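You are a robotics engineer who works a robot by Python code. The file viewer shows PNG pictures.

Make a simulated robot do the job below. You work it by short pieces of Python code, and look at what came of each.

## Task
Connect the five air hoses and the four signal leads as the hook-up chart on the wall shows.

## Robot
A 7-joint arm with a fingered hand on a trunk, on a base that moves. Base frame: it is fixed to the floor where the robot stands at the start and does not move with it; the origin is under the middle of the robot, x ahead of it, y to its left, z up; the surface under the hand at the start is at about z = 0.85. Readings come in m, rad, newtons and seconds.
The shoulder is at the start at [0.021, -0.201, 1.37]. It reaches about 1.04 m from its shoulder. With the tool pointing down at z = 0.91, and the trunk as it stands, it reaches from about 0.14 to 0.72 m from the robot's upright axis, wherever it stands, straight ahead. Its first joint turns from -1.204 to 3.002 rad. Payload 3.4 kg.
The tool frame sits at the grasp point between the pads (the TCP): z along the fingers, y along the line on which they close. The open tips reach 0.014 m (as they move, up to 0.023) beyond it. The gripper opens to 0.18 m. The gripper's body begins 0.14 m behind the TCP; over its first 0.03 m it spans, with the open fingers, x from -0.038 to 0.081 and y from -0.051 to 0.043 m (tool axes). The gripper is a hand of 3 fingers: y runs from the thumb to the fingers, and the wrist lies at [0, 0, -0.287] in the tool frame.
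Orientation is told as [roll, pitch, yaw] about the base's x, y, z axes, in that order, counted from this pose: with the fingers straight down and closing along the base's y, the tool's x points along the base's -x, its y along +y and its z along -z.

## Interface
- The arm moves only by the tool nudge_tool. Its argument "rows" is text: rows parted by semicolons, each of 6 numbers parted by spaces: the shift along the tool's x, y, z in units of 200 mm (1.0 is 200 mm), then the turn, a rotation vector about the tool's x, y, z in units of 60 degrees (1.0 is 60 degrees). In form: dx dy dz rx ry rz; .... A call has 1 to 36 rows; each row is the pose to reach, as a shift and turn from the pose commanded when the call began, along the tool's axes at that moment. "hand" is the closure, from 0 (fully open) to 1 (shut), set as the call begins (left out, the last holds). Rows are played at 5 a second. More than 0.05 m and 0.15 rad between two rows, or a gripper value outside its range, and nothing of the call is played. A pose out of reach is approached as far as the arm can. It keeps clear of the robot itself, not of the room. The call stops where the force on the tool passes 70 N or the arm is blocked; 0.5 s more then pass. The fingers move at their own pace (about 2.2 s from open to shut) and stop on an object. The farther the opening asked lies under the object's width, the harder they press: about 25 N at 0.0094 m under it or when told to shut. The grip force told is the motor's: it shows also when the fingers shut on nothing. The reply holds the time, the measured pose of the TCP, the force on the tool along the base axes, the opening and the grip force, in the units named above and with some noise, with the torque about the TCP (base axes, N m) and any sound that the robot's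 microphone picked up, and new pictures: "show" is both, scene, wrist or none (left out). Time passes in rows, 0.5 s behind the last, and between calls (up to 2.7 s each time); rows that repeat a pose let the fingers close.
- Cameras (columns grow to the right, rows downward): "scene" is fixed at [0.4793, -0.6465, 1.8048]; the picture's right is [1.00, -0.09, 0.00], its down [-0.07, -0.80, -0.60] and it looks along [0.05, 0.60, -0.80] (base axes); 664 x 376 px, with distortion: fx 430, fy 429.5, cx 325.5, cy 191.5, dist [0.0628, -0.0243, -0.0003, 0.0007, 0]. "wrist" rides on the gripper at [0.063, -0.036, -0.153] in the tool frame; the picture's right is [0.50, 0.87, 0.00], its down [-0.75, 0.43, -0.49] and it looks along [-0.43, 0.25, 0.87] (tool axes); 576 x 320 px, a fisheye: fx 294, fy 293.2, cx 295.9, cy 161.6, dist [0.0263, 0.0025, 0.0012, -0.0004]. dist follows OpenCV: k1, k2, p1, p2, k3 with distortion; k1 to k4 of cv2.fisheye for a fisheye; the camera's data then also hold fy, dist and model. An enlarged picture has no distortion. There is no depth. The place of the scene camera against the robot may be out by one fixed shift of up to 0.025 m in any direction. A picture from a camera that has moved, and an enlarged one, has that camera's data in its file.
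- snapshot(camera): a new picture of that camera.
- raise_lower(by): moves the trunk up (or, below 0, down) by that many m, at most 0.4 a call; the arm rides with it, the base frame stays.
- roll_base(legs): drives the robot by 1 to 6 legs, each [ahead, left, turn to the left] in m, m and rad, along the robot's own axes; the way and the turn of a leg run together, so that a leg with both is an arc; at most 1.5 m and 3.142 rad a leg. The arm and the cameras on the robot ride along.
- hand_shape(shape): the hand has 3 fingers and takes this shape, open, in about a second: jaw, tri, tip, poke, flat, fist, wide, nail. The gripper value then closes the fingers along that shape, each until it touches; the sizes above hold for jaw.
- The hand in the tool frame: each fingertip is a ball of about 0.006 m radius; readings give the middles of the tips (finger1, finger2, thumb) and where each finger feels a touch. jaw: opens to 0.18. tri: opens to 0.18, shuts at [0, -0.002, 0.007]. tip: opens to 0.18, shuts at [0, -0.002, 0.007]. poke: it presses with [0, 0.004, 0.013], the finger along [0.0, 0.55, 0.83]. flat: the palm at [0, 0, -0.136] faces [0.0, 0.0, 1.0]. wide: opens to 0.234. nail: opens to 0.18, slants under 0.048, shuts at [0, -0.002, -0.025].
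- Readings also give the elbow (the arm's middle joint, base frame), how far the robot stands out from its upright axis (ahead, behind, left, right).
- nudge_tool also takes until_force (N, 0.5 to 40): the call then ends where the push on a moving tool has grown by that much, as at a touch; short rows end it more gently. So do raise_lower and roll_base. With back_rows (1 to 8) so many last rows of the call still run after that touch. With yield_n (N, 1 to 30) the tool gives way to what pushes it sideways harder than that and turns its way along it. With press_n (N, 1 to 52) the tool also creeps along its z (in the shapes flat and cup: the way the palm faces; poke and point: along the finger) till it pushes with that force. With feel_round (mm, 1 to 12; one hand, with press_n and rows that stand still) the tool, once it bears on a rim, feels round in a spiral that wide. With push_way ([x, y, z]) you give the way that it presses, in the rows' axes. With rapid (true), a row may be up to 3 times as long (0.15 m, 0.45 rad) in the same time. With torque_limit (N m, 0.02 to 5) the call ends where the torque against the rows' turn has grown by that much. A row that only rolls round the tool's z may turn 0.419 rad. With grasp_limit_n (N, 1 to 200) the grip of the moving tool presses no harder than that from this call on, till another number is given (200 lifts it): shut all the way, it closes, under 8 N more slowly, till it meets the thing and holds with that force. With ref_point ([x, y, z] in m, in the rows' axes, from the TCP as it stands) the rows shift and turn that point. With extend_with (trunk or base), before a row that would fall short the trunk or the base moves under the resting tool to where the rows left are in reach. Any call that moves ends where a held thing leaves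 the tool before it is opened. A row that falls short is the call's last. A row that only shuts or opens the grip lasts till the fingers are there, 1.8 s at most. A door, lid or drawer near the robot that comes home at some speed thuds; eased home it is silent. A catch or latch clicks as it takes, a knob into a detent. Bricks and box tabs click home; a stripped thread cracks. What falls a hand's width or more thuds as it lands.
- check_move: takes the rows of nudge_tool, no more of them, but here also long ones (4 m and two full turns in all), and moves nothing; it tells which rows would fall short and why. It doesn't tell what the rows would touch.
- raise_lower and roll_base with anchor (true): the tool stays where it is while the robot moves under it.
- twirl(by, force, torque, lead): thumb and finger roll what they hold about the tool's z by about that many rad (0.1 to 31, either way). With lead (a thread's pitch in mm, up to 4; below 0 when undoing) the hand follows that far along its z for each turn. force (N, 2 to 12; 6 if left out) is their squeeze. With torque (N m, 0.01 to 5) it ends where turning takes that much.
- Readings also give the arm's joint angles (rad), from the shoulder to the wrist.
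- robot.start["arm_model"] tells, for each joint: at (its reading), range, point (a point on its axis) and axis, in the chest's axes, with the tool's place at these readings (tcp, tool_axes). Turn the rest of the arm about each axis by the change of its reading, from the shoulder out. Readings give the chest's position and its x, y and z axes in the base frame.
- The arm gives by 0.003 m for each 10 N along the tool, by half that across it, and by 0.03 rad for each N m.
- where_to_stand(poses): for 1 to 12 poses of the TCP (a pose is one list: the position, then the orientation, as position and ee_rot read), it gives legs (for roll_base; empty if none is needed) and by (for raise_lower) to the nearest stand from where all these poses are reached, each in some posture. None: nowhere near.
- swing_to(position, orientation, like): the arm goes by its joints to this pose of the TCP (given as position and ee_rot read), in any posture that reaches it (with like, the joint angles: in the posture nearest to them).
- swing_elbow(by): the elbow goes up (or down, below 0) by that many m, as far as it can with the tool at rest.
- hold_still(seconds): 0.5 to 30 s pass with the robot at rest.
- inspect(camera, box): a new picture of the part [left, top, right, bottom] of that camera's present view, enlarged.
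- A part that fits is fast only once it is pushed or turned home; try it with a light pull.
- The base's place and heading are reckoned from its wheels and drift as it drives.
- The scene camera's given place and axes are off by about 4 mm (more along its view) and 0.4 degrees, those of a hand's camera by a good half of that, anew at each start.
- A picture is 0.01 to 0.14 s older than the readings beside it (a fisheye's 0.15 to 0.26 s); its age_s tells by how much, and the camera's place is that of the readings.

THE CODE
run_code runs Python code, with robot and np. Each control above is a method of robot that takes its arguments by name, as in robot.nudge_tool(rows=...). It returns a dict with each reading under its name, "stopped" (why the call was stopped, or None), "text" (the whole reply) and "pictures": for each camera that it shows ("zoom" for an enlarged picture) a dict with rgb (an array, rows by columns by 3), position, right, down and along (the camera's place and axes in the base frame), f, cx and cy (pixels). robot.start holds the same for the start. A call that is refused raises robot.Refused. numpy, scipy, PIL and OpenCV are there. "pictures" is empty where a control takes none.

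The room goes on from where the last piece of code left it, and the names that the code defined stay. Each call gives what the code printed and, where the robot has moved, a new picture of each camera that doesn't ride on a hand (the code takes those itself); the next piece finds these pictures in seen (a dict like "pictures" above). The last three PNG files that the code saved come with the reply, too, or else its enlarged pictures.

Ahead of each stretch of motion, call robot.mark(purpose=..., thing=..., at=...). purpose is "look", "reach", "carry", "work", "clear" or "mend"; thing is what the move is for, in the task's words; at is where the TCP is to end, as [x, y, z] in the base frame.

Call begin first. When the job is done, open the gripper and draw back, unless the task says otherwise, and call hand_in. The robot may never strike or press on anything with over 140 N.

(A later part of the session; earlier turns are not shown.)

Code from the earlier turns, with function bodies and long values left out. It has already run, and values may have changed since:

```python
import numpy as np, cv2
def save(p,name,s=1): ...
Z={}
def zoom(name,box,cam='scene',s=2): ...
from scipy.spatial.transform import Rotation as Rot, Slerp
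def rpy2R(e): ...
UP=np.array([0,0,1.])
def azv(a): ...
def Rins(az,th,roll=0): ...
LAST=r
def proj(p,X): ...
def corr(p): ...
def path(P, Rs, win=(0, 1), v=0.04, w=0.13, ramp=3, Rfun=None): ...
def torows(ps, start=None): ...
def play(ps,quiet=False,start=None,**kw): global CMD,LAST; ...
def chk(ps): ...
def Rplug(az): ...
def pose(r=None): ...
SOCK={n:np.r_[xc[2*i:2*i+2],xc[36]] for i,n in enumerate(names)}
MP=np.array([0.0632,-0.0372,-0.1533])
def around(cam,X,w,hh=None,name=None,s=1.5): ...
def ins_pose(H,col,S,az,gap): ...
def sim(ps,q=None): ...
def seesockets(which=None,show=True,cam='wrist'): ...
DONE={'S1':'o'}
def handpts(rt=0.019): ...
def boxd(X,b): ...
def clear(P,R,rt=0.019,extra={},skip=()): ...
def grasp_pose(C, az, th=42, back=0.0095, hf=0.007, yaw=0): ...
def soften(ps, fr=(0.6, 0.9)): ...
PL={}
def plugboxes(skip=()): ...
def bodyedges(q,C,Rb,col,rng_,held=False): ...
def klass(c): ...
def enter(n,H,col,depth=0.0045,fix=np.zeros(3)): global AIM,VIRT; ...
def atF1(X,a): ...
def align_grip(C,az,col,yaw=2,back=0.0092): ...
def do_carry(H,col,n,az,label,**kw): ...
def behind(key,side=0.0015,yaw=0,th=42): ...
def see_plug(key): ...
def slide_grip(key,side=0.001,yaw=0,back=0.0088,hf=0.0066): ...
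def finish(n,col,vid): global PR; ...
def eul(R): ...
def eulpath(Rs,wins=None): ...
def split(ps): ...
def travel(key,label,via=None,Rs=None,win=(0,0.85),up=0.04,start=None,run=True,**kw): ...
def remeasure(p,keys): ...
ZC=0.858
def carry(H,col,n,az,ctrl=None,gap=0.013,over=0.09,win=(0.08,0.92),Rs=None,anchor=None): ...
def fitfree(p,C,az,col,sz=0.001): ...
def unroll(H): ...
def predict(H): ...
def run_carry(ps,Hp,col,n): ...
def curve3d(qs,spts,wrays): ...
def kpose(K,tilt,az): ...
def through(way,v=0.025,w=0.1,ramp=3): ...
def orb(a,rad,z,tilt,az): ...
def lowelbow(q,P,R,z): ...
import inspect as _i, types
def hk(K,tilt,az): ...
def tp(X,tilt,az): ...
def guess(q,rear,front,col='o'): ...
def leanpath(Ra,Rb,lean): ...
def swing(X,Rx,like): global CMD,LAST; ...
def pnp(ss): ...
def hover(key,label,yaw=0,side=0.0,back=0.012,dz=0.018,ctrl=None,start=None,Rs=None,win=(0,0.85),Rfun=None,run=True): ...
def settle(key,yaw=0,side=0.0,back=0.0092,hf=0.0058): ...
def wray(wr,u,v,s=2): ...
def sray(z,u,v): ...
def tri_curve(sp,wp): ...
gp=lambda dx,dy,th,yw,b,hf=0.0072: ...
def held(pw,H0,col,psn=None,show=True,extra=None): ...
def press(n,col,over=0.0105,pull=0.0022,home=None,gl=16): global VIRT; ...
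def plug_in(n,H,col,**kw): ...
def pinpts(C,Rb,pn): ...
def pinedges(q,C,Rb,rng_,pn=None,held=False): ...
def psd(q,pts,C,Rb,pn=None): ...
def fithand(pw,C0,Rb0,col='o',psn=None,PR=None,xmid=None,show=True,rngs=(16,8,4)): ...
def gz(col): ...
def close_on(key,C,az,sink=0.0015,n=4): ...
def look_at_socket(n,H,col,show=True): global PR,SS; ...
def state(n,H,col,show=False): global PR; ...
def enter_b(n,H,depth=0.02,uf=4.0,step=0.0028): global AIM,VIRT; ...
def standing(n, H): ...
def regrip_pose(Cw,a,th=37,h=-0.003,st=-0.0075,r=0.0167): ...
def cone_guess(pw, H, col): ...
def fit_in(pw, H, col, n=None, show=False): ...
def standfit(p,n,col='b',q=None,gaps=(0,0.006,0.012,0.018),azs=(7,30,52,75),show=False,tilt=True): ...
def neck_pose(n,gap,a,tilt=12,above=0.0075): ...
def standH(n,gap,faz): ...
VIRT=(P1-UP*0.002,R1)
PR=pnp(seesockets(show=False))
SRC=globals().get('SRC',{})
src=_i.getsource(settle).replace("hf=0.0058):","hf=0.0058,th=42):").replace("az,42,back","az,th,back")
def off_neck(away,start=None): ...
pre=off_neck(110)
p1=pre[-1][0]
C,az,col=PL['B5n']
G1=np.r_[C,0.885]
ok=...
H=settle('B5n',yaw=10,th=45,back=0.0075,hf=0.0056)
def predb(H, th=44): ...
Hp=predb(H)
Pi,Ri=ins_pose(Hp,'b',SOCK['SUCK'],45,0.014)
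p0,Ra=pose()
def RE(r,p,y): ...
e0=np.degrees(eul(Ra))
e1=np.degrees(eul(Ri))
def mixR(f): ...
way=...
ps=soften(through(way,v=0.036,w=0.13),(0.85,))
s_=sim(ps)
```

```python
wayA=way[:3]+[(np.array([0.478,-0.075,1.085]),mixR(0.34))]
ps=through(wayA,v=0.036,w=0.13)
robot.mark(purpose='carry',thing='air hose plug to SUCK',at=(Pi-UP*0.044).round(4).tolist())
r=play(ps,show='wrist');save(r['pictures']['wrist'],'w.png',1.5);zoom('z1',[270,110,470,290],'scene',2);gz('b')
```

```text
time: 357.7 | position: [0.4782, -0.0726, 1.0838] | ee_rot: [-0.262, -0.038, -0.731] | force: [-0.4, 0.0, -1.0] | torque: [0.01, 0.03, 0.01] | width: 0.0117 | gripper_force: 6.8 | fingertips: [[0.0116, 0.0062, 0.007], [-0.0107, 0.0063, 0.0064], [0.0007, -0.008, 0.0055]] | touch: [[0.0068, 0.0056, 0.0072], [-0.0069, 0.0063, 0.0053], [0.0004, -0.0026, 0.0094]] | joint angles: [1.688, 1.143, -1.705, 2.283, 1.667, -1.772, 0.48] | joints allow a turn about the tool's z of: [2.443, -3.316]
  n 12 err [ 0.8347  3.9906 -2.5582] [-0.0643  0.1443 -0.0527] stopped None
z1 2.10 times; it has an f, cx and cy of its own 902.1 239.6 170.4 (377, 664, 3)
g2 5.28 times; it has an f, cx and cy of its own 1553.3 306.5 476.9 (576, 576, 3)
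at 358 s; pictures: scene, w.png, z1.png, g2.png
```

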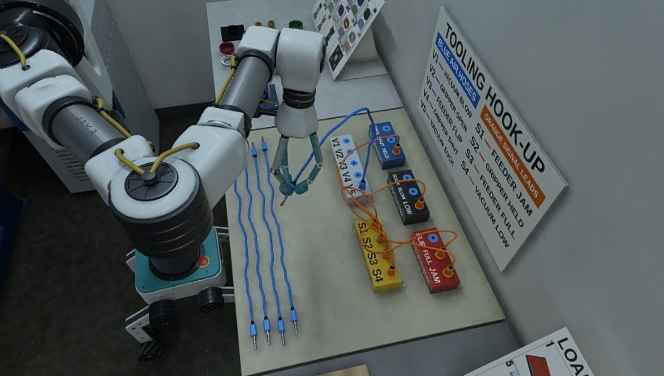

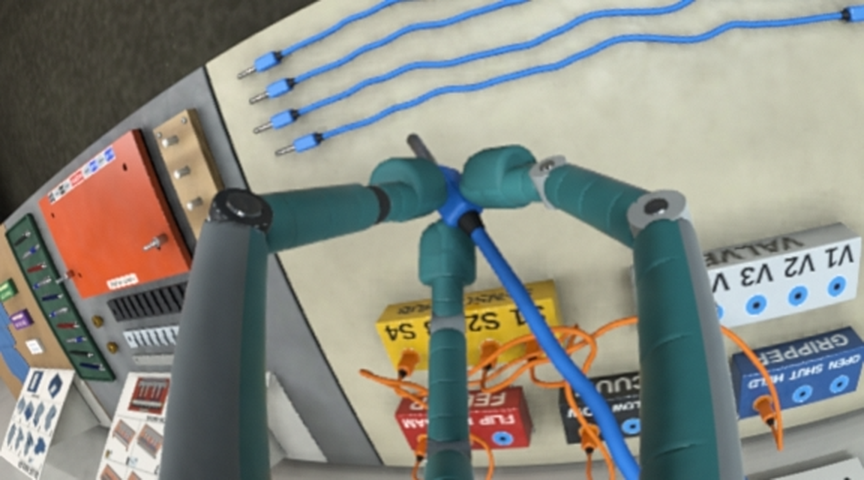

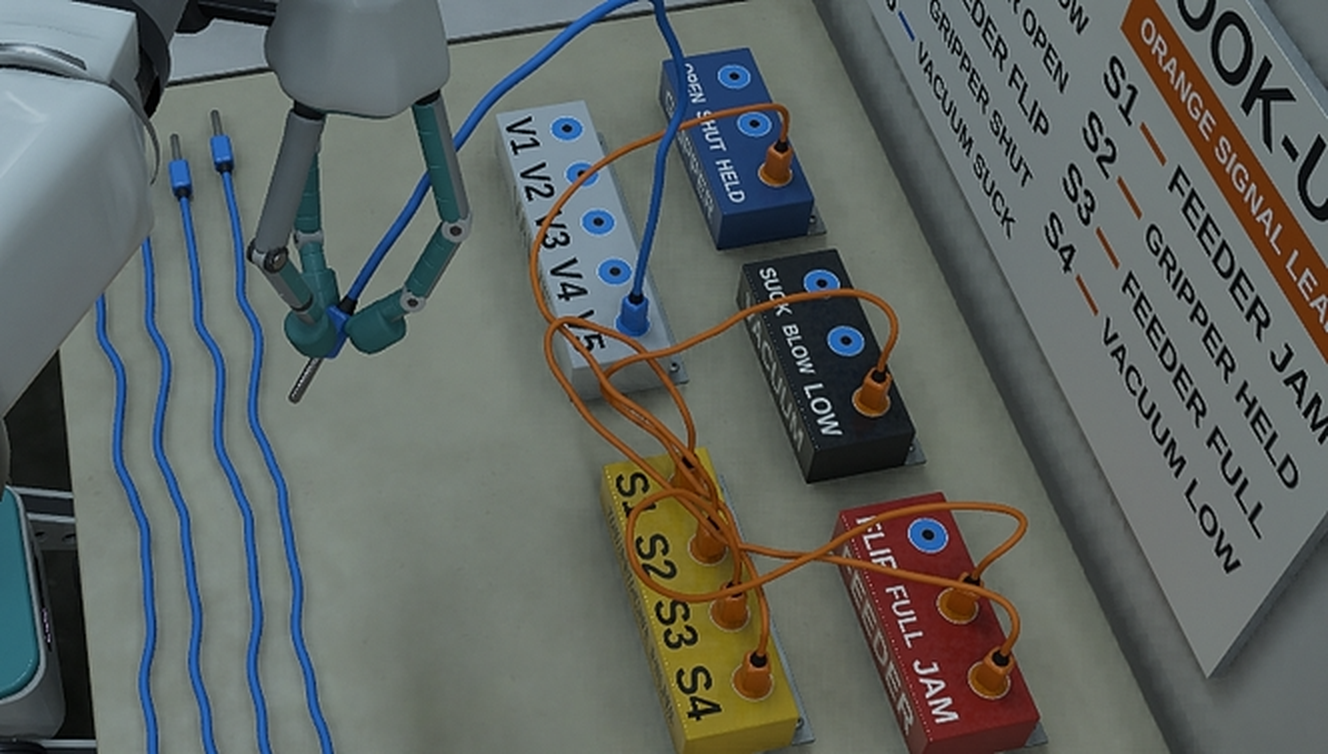

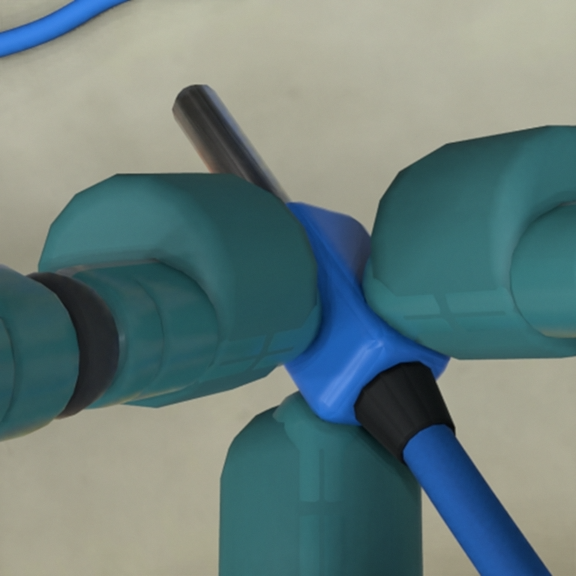

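```python
H=held(Z['g2'],H,'b',show=False)
Hp=unroll(H);Pi,Ri=ins_pose(Hp,'b',SOCK['SUCK'],50,0.016);p0,Ra=pose();e0=np.degrees(eul(Ra));e1=np.degrees(eul(Ri));print(e0,e1)
way=[(p0,Ra),(np.array([0.57,-0.065,1.135]),mixR(0.25)),(np.array([0.69,-0.025,1.14]),mixR(0.6)),(Pi+np.array([-0.014,-0.016,0.115]),mixR(0.93)),(Pi+UP*0.045,Ri),(Pi,Ri)]
ps=soften(through(way,v=0.036,w=0.13),(0.85,));t=robot.check_move(rows=torows(ps)[0])['text'];s_=sim(ps);print(len(ps),t[:60],s_[-1].round(2),min(clear(*x,0.011) for x in ps))
if 'every row' in t and s_[:,5].max()<-0.25:
    H=run_carry(ps,Hp,'b','SUCK')
```

```text
C [ 1.3  1.5 12.5] th 34.7 yaw 5.1 roll 0.6 tip [  5.2 -22.9  47.8] rms 0.43 45 76 29 132
depth votes [ 2.2  0.5 -0.3] -> 0.5 C [ 1.2  1.6 12.9] tips [[-6.5, -11.1, -0.3], [-9.1, 11.1, -0.2], [-0.7, 0.5, 12.1]]
[-14.922   -2.258  -41.7484] [ 34.6712  -5.1154 -40.    ]
17 every row is in reach
fingertips at the last pose, as now be [ 1.29  0.92 -1.65  1.62  1.22 -0.68  0.1   0.    0.38 -0.26  1.29] (np.float64(50.1), 'Vac')
time: 361.9 | position: [0.7873, 0.0603, 0.9622] | ee_rot: [0.606, -0.097, -0.695] | force: [-0.2, 0.6, -0.8] | torque: [0.01, 0.01, 0.01] | width: 0.009 | gripper_force: 7.9 | fingertips: [[0.0109, 0.0046, 0.0074], [-0.0127, 0.0046, 0.0069], [-0.0002, -0.0072, 0.007]] | touch: [[0.0065, 0.0053, 0.0083], [-0.0083, 0.005, 0.007], [0.0001, -0.0029, 0.0084]] | joint angles: [1.299, 0.923, -1.66, 1.644, 1.192, -0.684, 0.129] | joints allow a turn about the tool's z of: [2.967, -3.491]
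  n 17 err [ 0.7666 -4.0277  2.6155] [-0.239  -0.3305  0.2979] stopped None
g2 5.28 times; it has an f, cx and cy of its own 1553.3 306.5 476.9 (576, 576, 3)
pnp [-0.9 -0.1 -0.1  1.4  1.2 -0.1] rms 0.39 ['OPEN', 'SHUT', 'HELD', 'SUCK', 'BLOW', 'LOW', 'FLIP', 'FULL'] dP [-0.4 -0.5 -0.5]
C [ 0.8  1.7 13.3] th 32.1 yaw 4.8 roll -0.3 tip [  4.4 -21.1  49.6] rms 0.44 35 77 30 104
depth votes [2.2 2.6 0.8] -> 1.8 C [ 0.1  2.2 14.8] tips [[-6.7, -11.4, 1.9], [-9.1, 12.1, 2.3], [-1.7, 0.1, 12.1]]
tip-SUCK [ 3.7 -3.1 17. ] dir [ 0.037  0.027 -0.999]
at 363 s; pictures: scene, g2.png, ov.png, h2.png
```

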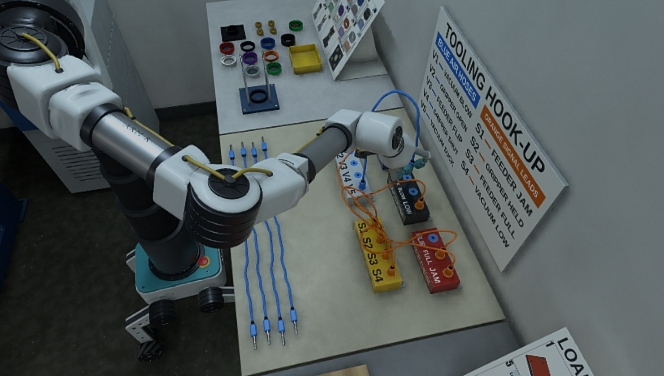

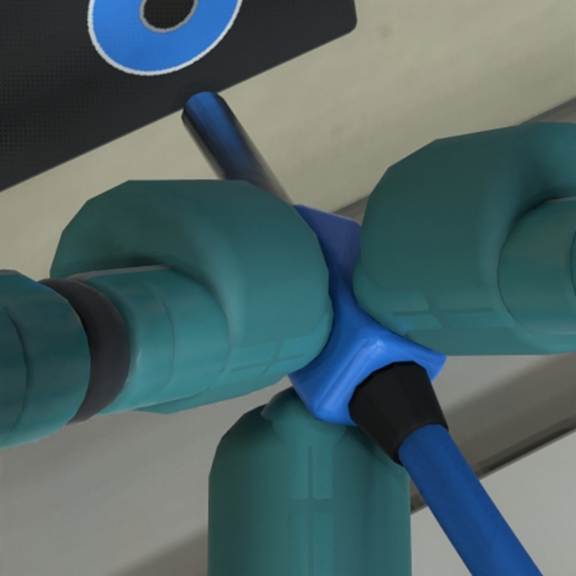

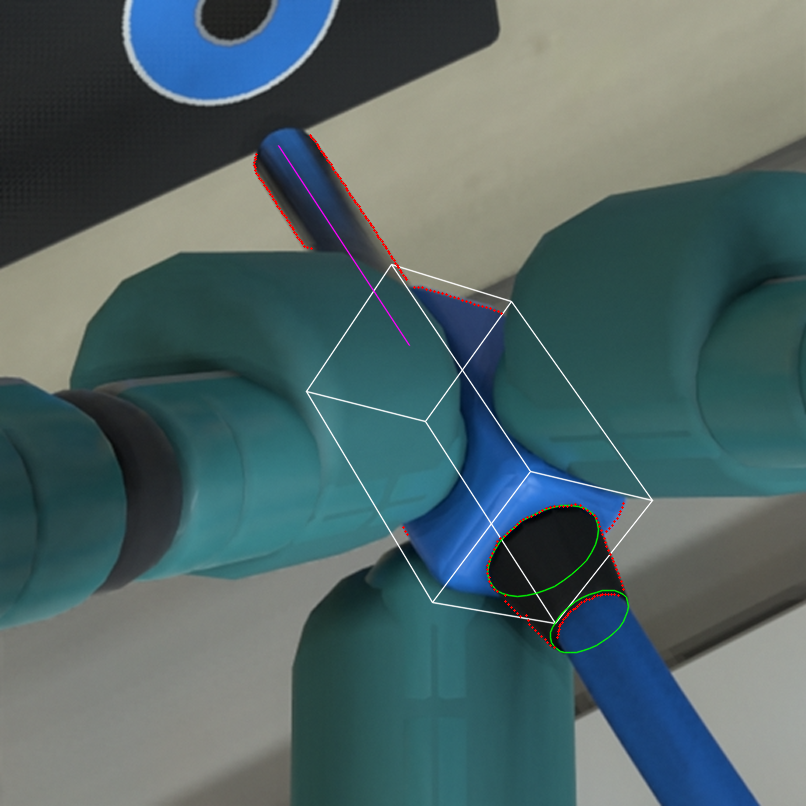

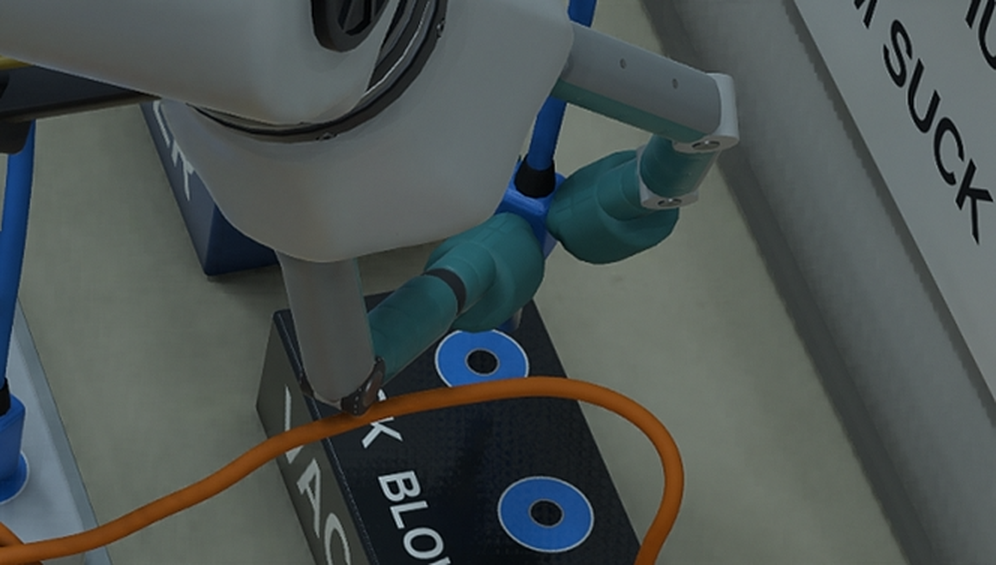

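```python
def inview(n,H,show=False):
    global PR
    PR=pnp(seesockets(show=False));zoom('g2',[245,85,355,195],'wrist',1.0);return fit_in(Z['g2'],H,'b',n,show)
r=enter_b('SUCK',H,depth=0.019,uf=4.5)
H,dep=inview('SUCK',H,True)
```

```text
enter: force [0.9, -0.4, -1.7] heard None stopped stopped in row 11: the force on the tool changed by as much as was asked; the commanded pose now lies on the row's line, as far along as the tool got [[0.0097, 0.0051, 0.0074], [-0.0127, 0.0046, 0.0069], [0.0004, -0.0048, 0.0056]]
pnp [-1.3  0.4 -0.3  0.8  2.3 -0.4] rms 0.59 ['OPEN', 'SHUT', 'HELD', 'SUCK', 'FLIP', 'FULL'] dP [-0.1 -0.9  0. ]
g2 5.07 times; it has an f, cx and cy of its own 1490.5 266.1 403.0 (576, 576, 3)
depth 15.4 body off [0.1 0.5] dir [-0.003 -0.016 -1.   ] tips [[-7.0, -10.2, 1.5], [-8.8, 12.2, 2.0], [-3.8, -0.5, 10.7]] rms 0.37 28 74 28
at 366 s; pictures: scene, g2.png, ov.png
```

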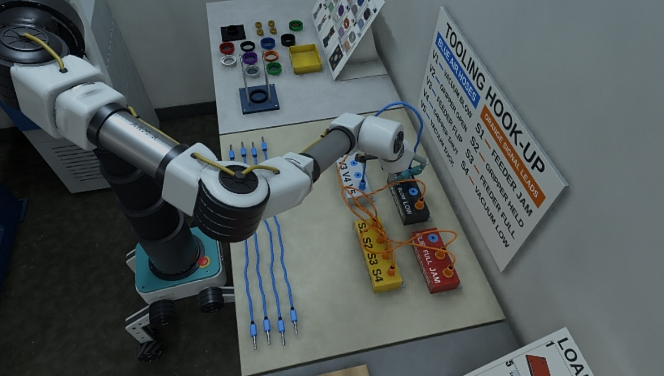

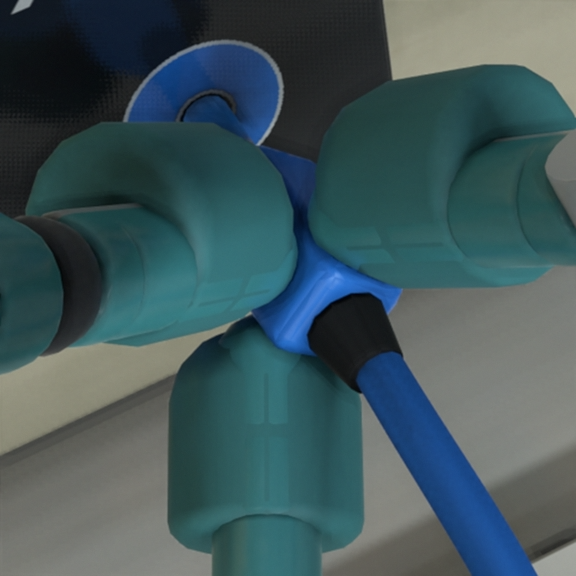

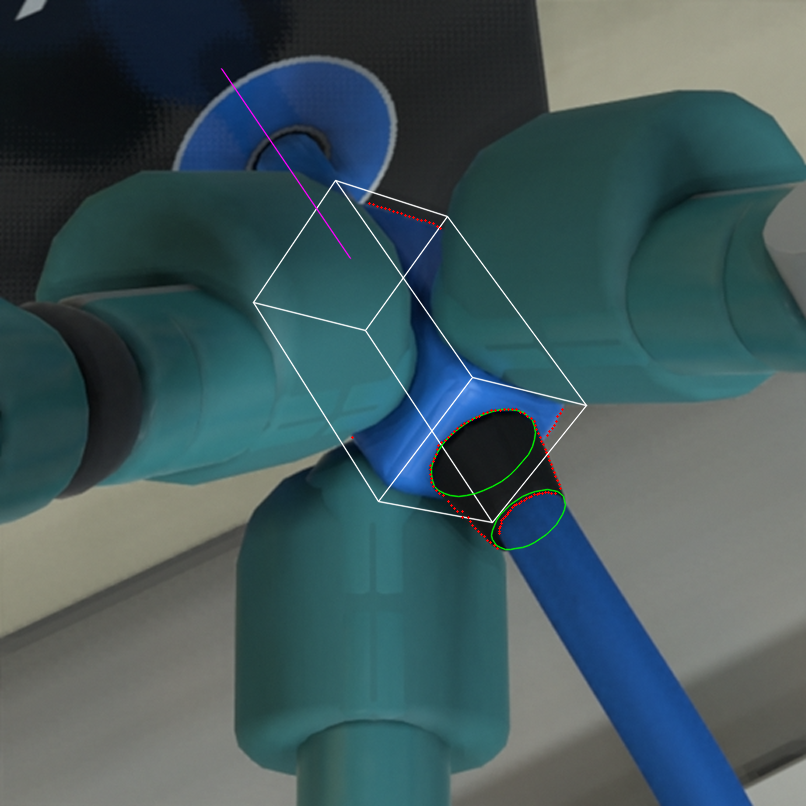

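```python
def neck_pose(n,gap,a,tilt=15,above=0.0085):
    R=Rins(a,tilt);X=SOCK[n]+UP*(gap+0.026+above);return X-R@np.array([0,0,0.007]),R
def azof(R): return np.degrees(np.arctan2(R[1,0],R[0,0]))-90
def to_neck(n,H,dep,a=None,tilt=15,hand=0.88):
    global PR
    a=azof(PR[1]) if a is None else a;Pn,Rn=neck_pose(n,0.030-dep,a,tilt);P0,R0=PR;Rw=PR[1]@H[1]
    ps=[(P0,R0)]+path([P0,P0*0.4+Pn*0.6+UP*0.003,Pn],[R0,Rn],v=0.008,w=0.1,ramp=2);ps=soften(ps,(0.85,))
    t=robot.check_move(rows=torows(ps,PR)[0])['text'];s_=sim(ps);print(len(ps),t[:22],s_[-1].round(2),min(clear(*x,0.018) for x in ps))
    if 'every row' not in t or s_[:,5].max()>-0.25: print(t);return
    robot.mark(purpose='reach',thing='neck of the air hose plug in '+n,at=Pn.round(4).tolist())
    r=play(ps,start=PR,hand=hand,show='wrist',quiet=True);print(r['force'],r['width'],r.get('touch'),r['stopped']);save(r['pictures']['wrist'],'w.png',1.5)
    PR=pnp(seesockets(show=False));zoom('g2',[240,85,360,205],'wrist',1.0)
    H2,d2=fit_in(Z['g2'],standH(n,0.030-dep,np.degrees(np.arctan2(-Rw[1,2],-Rw[0,2]))),'b',n,True)
    Pw=neck_pose(n,0.030-d2,a,tilt)[0];Pw[:2]+=((PR[0]+PR[1]@(H2[0]-H2[1][:,0]*0.018))-SOCK[n])[:2]*0.5;print('still to go',((Pw-PR[0])*1000).round(1));return H2,d2,Pw
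o=to_neck('SUCK',H,dep)
```

```text
7 every row is in reach
 [ 1.4   0.66 -1.67  1.3   1.51 -1.08 -0.07  0.    0.44 -0.17  1.31] (np.float64(16.7), 'Vac')
[-0.4, -0.2, 0.7] 0.0198 None None
drop S1 3.9
pnp [-2.5 -0.5 -0.4  3.   4.8  2.2] rms 0.72 ['OPEN', 'SHUT', 'HELD', 'SUCK', 'FLIP', 'FULL', 'JAM'] dP [-1.3 -1.4 -0.6]
g2 4.64 times; it has an f, cx and cy of its own 1362.8 267.7 369.1 (576, 576, 3)
depth 14.5 body off [ 0.7 -0.7] dir [-0.024  0.016 -1.   ] tips [[-21.0, -17.2, -8.8], [-22.7, 13.0, -7.0], [-14.5, -2.7, 15.6]] rms 0.26 71 58 28
still to go [ 1.1 -0.7  1.4]
at 369 s; pictures: scene, w.png, g2.png, ov.png
```

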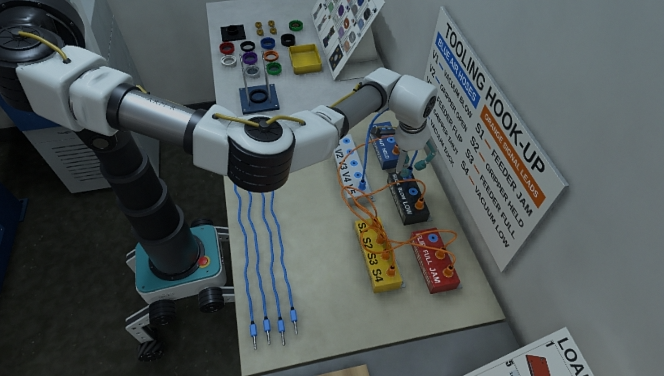

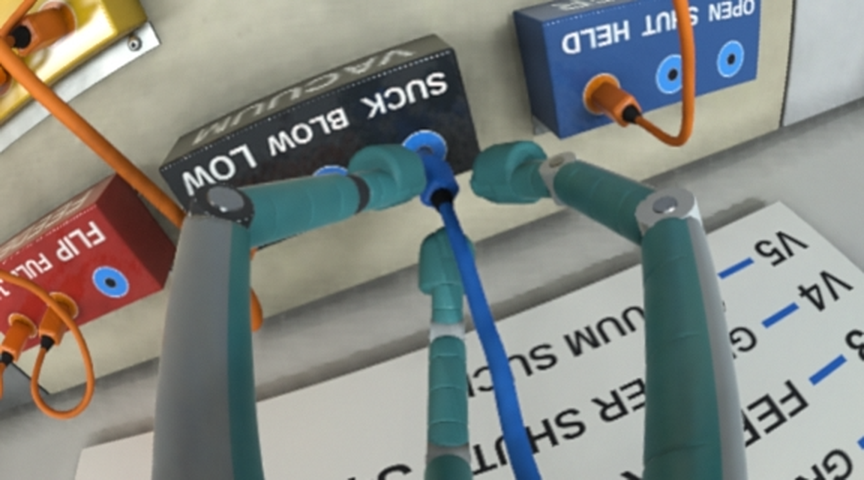

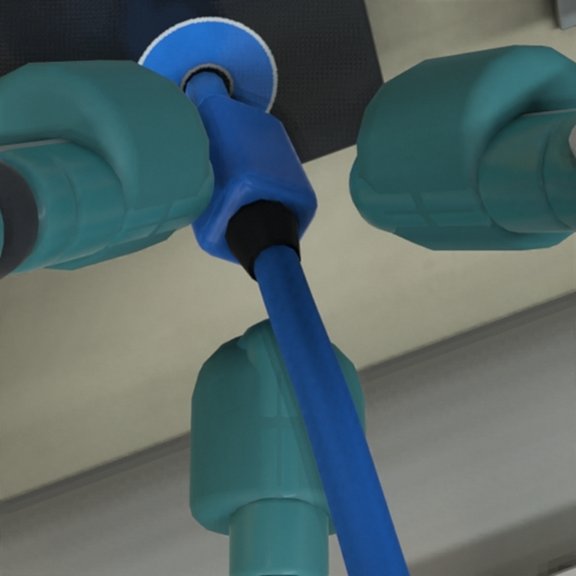

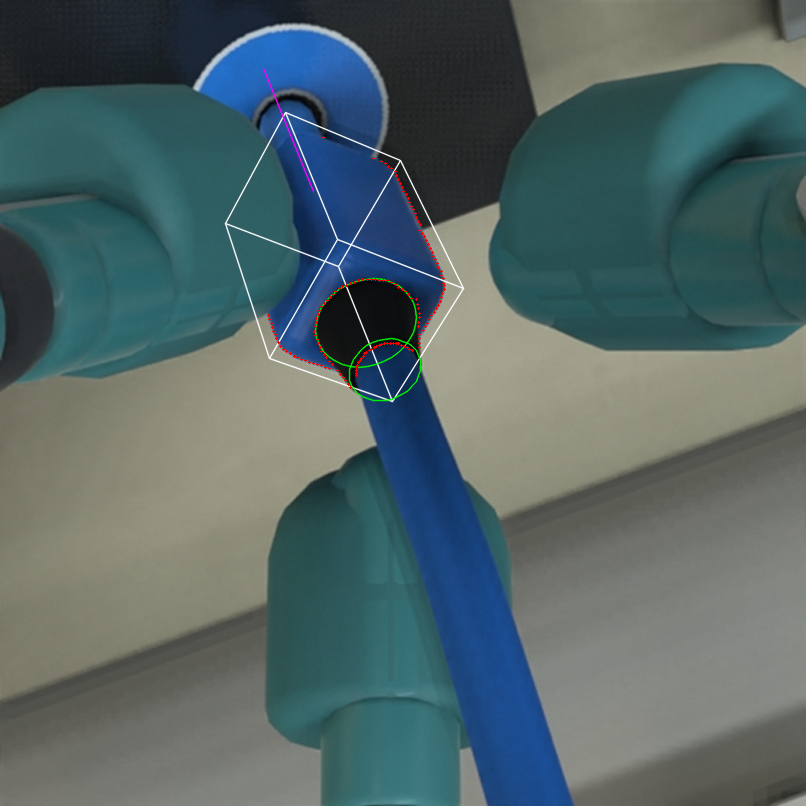

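```python
def neck_press(n,o,over=0.011,lift=0.0015,uf=30):
    global PR,VIRT
    H2,d2,Pw=o;R=PR[1];P1=Pw+UP*lift;D=0.030-d2+lift+over
    robot.mark(purpose='work',thing='air hose plug into '+n,at=(Pw-UP*(0.030-d2)).round(4).tolist())
    zs=[0,0,0,0.001]+list(np.linspace(0.003,D,int(np.ceil((D-0.003)/0.003))+1))
    r=play([(P1-UP*z,R) for z in zs],start=PR,hand=0.982,grasp_limit_n=15,until_force=uf,show='wrist',quiet=True);VIRT=(P1-UP*D,R)
    print('force',r['force'],'heard',r.get('heard'),'stopped',r['stopped'],'grip',r['gripper_force'],r['fingertips'])
    PR=pnp(seesockets(show=False));print('tips over the block, mm',round(((PR[0]+PR[1]@np.array([0,0,0.007]))[2]-SOCK[n][2])*1000,1));zoom('g2',[250,95,350,195],'wrist',1.0);around('scene',SOCK[n]+UP*0.025,80,name='h2',s=1.5);return r
r=neck_press('SUCK',o)
```

```text
force [-5.1, -1.3, 14.8] heard snap stopped None grip 13.4 [[0.0057, 0.003, 0.0073], [-0.0075, 0.0057, 0.0075], [-0.0007, -0.0062, 0.006]]
pnp [-1.7 -0.9 -1.4 -1.1  2.9 -1. ] rms 1.00 ['OPEN', 'SHUT', 'HELD', 'SUCK', 'S1', 'FLIP', 'FULL', 'JAM'] dP [-1.6 -1.1  0.4]
tips over the block, mm 33.6
g2 5.61 times; it has an f, cx and cy of its own 1650.8 263.9 384.8 (576, 576, 3)
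at 372 s; pictures: scene, g2.png, h2.png
```

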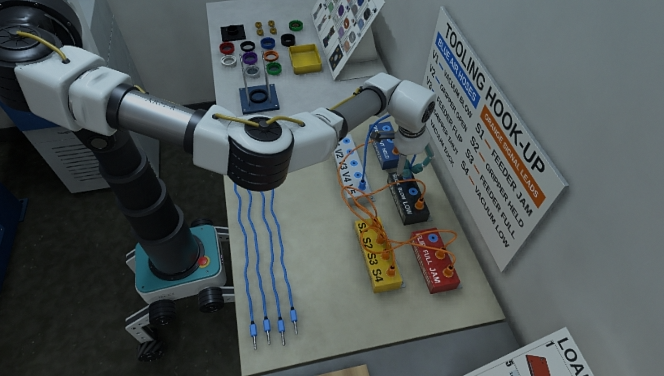

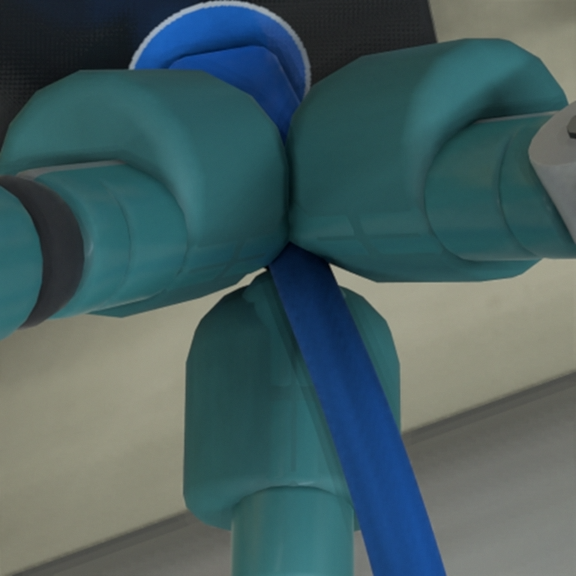

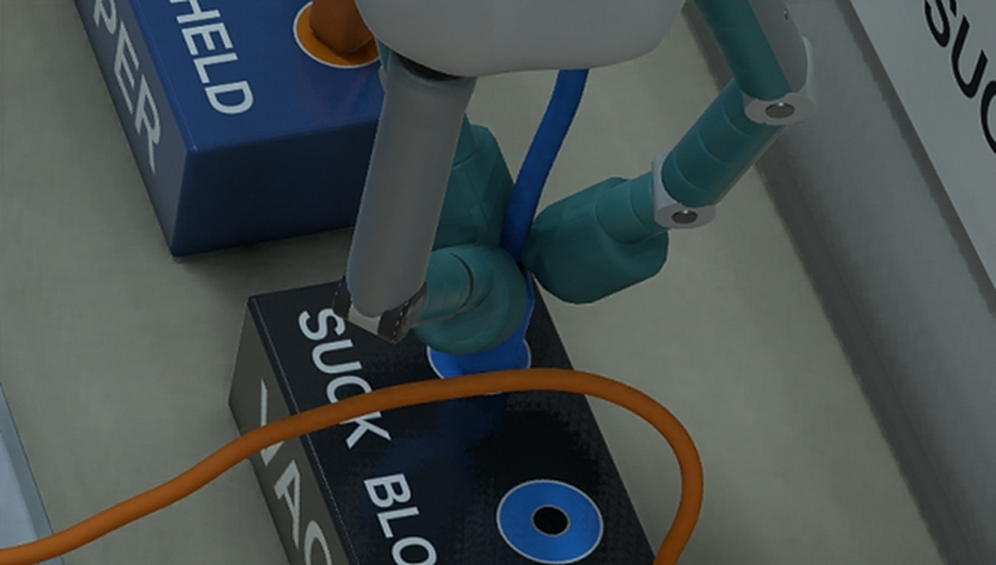

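```python
DONE['SUCK']='b'
zoom('z1',[330,85,470,205],'scene',2)
q=corr(Z['z1']);cam=PR[0]+PR[1]@MP;print(cam,proj(q,cam)*2)
save(LAST['pictures']['wrist'],'w.png',1.5)
```

```text
z1 3.15 times; it has an f, cx and cy of its own 1353.9 99.1 334.1 (377, 664, 3)
[0.6932 0.0516 1.07  ] [[537.2869 348.3871]]
at 372 s; pictures: z1.png, w.png
```

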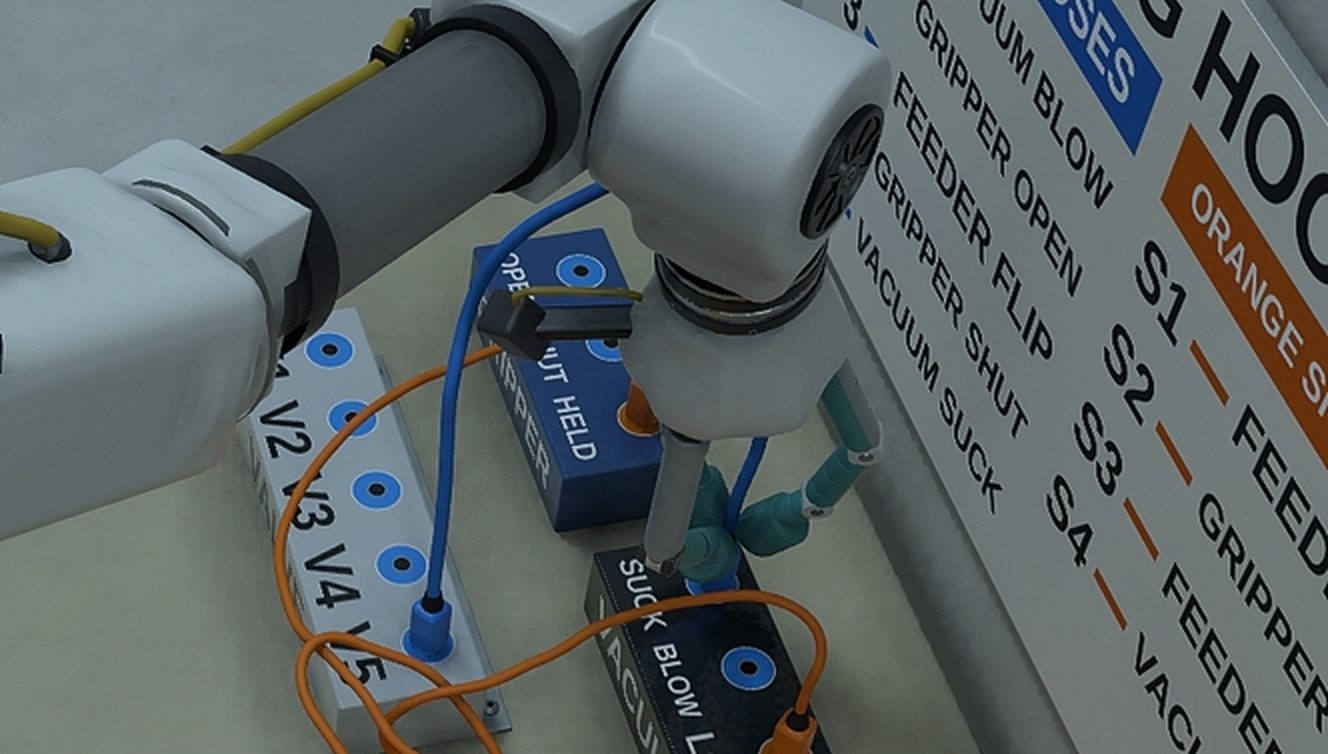

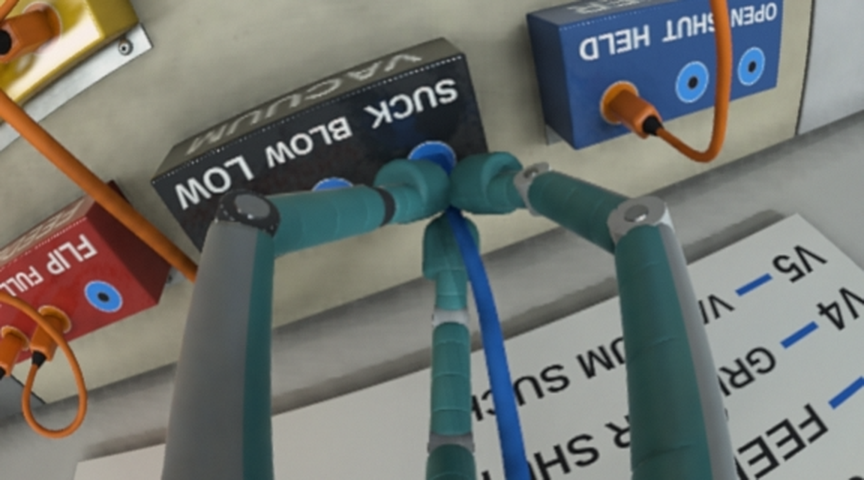

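```python
print({k:(v[0].round(4),round(v[1],1)) for k,v in PL.items()})
def room(key,ths=(42,),yaws=(-10,0,8,14,20),sides=(0,0.002,-0.002),rt=0.0185):
    C,az,col=PL[key];lat=np.cross(UP,azv(az));B=plugboxes([key])
    for k,(c,a_,_) in PL.items():
        if k!=key: B[k+'cone']=(np.r_[c,ZC]-azv(a_)*0.017,Rplug(a_),np.array([0.005,0.004,0.004]));B[k+'pin']=(np.r_[c,ZC]+azv(a_)*0.028,Rplug(a_),np.array([0.015,0.003,0.003]))
    for th in ths:
        for yaw in yaws:
            out=[]
            for side in sides:
                G,RG=grasp_pose(C+(lat*side)[:2],az,th,back=0.0075,hf=0.0056,yaw=yaw);X,rad=handpts(rt);X=G+X@RG.T
                d={k:(boxd(X,b)-rad).min() for k,b in B.items()};k=min(d,key=d.get);out.append((side,round(d[k]*1000,1),k))
            print(th,yaw,out)
room('B4f',ths=(42,50))
p=around('scene',np.array([0.36,0.25,0.858]),70,name='z2',s=1.5)
```

```text
{'B1n': (array([ 0.3693, -0.2967]), np.float64(-83.4)), 'B2n': (array([ 0.3994, -0.289 ]), np.float64(-83.3)), 'B3n': (array([ 0.4312, -0.2935]), np.float64(-83.6)), 'B4n': (array([ 0.4602, -0.2741]), np.float64(-83.8)), 'B4f': (array([0.3988, 0.2548]), np.float64(97.0)), 'B3f': (array([0.3699, 0.2354]), np.float64(96.7)), 'B2f': (array([0.3381, 0.2399]), np.float64(97.1)), 'B1f': (array([0.3042, 0.232 ]), np.float64(97.6))}
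42 -10 [(0, np.float64(-11.2), 'B3f'), (0.002, np.float64(-11.7), 'B3f'), (-0.002, np.float64(-11.2), 'B3f')]
42 0 [(0, np.float64(-11.2), 'B3f'), (0.002, np.float64(-11.2), 'B3f'), (-0.002, np.float64(-10.4), 'B3f')]
42 8 [(0, np.float64(-8.9), 'B3f'), (0.002, np.float64(-10.2), 'B3f'), (-0.002, np.float64(-6.9), 'B3f')]
42 14 [(0, np.float64(-6.8), 'B3f'), (0.002, np.float64(-7.7), 'B3f'), (-0.002, np.float64(-5.4), 'B3fcone')]
42 20 [(0, np.float64(-3.6), 'B3f'), (0.002, np.float64(-5.0), 'B3fcone'), (-0.002, np.float64(-2.0), 'B3fcone')]
50 -10 [(0, np.float64(-9.6), 'B3f'), (0.002, np.float64(-10.6), 'B3f'), (-0.002, np.float64(-9.2), 'B3f')]
50 0 [(0, np.float64(-9.2), 'B3f'), (0.002, np.float64(-10.1), 'B3f'), (-0.002, np.float64(-9.2), 'B3f')]
50 8 [(0, np.float64(-9.0), 'B3f'), (0.002, np.float64(-9.2), 'B3f'), (-0.002, np.float64(-7.3), 'B3f')]
50 14 [(0, np.float64(-7.0), 'B3f'), (0.002, np.float64(-8.5), 'B3f'), (-0.002, np.float64(-5.0), 'B3f')]
50 20 [(0, np.float64(-4.3), 'B3f'), (0.002, np.float64(-5.8), 'B3f'), (-0.002, np.float64(-2.4), 'B3f')]
at 372 s; pictures: z2.png
```

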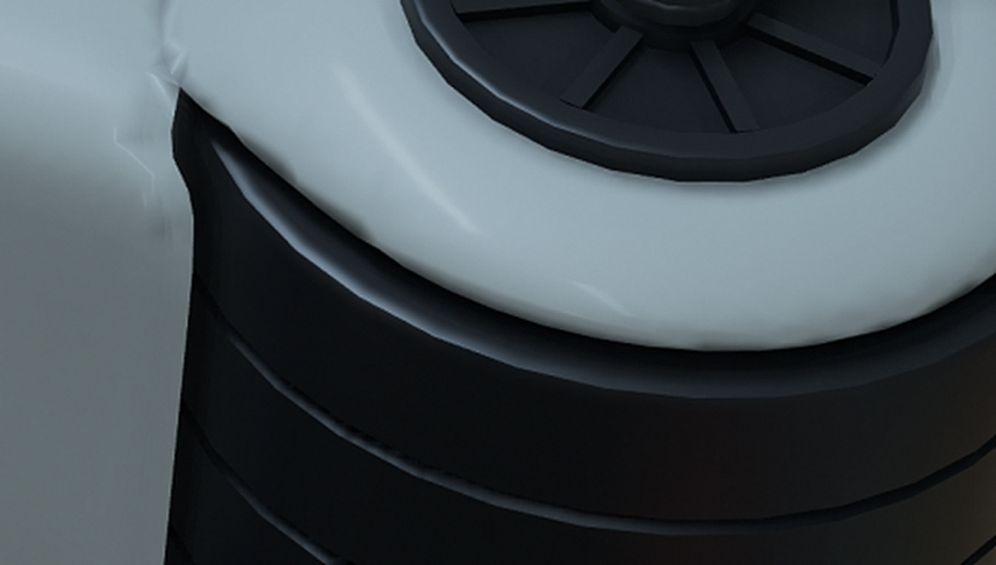

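```python
def nboxes(key):
    B=plugboxes([key])
    for k,(c,a_,_) in PL.items():
        if k!=key: B[k+'cone']=(np.r_[c,ZC]-azv(a_)*0.017,Rplug(a_),np.array([0.004,0.004,0.004]));B[k+'pin']=(np.r_[c,ZC]+azv(a_)*0.028,Rplug(a_),np.array([0.015,0.003,0.003]))
    return B
def gap_to(B,G,RG,rt=0.0185):
    X,rad=handpts(rt);X=G+X@RG.T;return min((boxd(X,b)-rad).min() for b in B.values())
def minh(key,side,yaw,back=0.0065,th=42):
    C,az,col=PL[key];lat=np.cross(UP,azv(az));B=nboxes(key)
    for hf in np.arange(0.0056,0.025,0.0005):
        if gap_to(B,*grasp_pose(C+(lat*side)[:2],az,th,back=back,hf=hf,yaw=yaw))>-0.0005: return round(hf*1000,1)
for back in (0.0065,0,-0.006):
  for th in (42,55):
    for yaw in (-5,5,15): print(back,th,yaw,[minh('B4f',-s_/1000,yaw,back,th) for s_ in (2,6,10,14,18,22,26)])
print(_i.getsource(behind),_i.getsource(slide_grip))
```

```text
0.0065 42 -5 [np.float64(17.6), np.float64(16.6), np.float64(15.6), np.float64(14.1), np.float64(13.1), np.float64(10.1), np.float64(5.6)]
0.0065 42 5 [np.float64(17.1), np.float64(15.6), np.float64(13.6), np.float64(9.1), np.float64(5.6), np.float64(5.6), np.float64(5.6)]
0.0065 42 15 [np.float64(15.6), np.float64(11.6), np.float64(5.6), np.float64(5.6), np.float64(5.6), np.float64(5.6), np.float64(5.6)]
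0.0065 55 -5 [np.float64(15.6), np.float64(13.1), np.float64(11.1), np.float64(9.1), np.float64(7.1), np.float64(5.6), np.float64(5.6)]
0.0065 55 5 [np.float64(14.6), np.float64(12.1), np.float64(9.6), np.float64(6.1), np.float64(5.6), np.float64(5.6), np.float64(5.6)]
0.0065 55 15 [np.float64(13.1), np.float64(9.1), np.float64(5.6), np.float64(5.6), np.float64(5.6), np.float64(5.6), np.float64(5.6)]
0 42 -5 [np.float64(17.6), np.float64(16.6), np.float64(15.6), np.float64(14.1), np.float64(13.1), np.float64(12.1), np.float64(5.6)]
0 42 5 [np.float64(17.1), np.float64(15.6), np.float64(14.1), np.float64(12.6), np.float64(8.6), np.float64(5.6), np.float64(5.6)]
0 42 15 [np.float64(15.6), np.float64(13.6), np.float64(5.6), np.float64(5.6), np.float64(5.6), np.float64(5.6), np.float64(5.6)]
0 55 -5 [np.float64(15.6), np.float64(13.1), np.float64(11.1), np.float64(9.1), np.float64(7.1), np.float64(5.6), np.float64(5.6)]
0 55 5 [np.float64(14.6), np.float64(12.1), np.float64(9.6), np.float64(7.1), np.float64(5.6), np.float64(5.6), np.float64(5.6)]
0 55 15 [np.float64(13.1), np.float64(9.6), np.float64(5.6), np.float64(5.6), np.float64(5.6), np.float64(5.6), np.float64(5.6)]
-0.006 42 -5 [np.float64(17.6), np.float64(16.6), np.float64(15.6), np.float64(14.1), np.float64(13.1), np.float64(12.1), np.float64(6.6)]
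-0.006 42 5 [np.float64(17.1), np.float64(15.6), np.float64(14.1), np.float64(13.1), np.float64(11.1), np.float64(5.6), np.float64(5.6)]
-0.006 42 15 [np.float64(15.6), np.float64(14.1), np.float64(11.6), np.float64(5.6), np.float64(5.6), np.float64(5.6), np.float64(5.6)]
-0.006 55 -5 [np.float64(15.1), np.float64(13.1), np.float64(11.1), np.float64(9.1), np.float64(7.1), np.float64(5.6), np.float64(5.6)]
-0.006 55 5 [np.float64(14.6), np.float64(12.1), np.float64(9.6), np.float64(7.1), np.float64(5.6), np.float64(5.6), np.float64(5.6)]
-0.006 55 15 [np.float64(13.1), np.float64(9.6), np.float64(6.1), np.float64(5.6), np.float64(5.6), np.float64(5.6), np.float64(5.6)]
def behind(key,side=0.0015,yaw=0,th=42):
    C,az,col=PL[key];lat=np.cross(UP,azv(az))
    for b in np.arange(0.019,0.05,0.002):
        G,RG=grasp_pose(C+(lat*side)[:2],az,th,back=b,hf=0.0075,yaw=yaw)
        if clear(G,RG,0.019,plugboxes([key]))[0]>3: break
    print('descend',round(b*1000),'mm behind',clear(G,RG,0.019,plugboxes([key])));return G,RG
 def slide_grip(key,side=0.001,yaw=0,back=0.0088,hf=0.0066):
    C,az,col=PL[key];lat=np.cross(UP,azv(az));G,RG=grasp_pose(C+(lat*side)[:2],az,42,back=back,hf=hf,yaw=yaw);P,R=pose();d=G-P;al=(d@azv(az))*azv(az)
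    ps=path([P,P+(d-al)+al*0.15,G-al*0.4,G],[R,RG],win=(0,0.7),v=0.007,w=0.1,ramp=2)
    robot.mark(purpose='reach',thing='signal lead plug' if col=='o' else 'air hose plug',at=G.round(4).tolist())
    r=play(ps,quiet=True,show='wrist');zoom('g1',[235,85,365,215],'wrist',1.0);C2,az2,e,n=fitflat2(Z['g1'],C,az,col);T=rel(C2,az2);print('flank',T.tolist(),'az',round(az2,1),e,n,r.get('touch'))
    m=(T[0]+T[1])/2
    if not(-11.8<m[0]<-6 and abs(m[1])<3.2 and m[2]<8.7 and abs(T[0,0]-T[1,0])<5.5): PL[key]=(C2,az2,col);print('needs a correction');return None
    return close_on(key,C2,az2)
at 372 s; pictures: none, as the robot has not moved
```

```python
def off_neck(away,start=None,k=1.0,un=0.009):
    P,R=start or PR;w=azv(away)*k
    return [(P,R),(P+UP*0.004,R),(P+UP*0.018+w*0.005,R),(P+UP*0.042+w*0.018,R),(P+UP*0.075+w*0.034,R)]
# the command lies under the measured pose by the press; rows start from the commanded pose
def unload(pre): return [(VIRT[0]*0.35+pre[0][0]*0.65,pre[0][1])]+pre[1:]
pre=unload(off_neck(-115));p1=pre[-1][0];C,az,col=PL['B4f'];G1=np.r_[C,0.885]
ok=hover('B4f','far plug of the next air hose',yaw=18,side=-0.002,back=0.002,th=50,pre=pre,start=VIRT,ctrl=[p1+np.array([-0.03,-0.07,0.15]),np.array([0.60,-0.14,1.2]),np.array([0.45,0.05,1.15]),G1+np.array([0,-0.03,0.15])],win=(0.15,0.9));print(ok)
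zoom('z1',[320,90,470,220],'scene',2)
```

```text
30 min clearance (np.float64(8.3), 'B3f')
[0.4, 0.2, 0.0] None [1.19, 0.824, -1.817, 2.1, 1.531, -0.67, 2.414] [0.3903, -0.2338, 1.2555] None None
g1 3.66 times; it has an f, cx and cy of its own 1076.2 271.5 334.2 (576, 576, 3)
moved [3.4 2. ] az 96.5 rms 1.02 87 [[2.3, -15.8, 25.3], [-6.7, 15.6, 25.1], [18.0, 6.8, 44.4]]
True
z1 2.90 times; it has an f, cx and cy of its own 1248.6 131.7 293.8 (377, 664, 3)
at 378 s; pictures: scene, w.png, g1.png, z1.png
```

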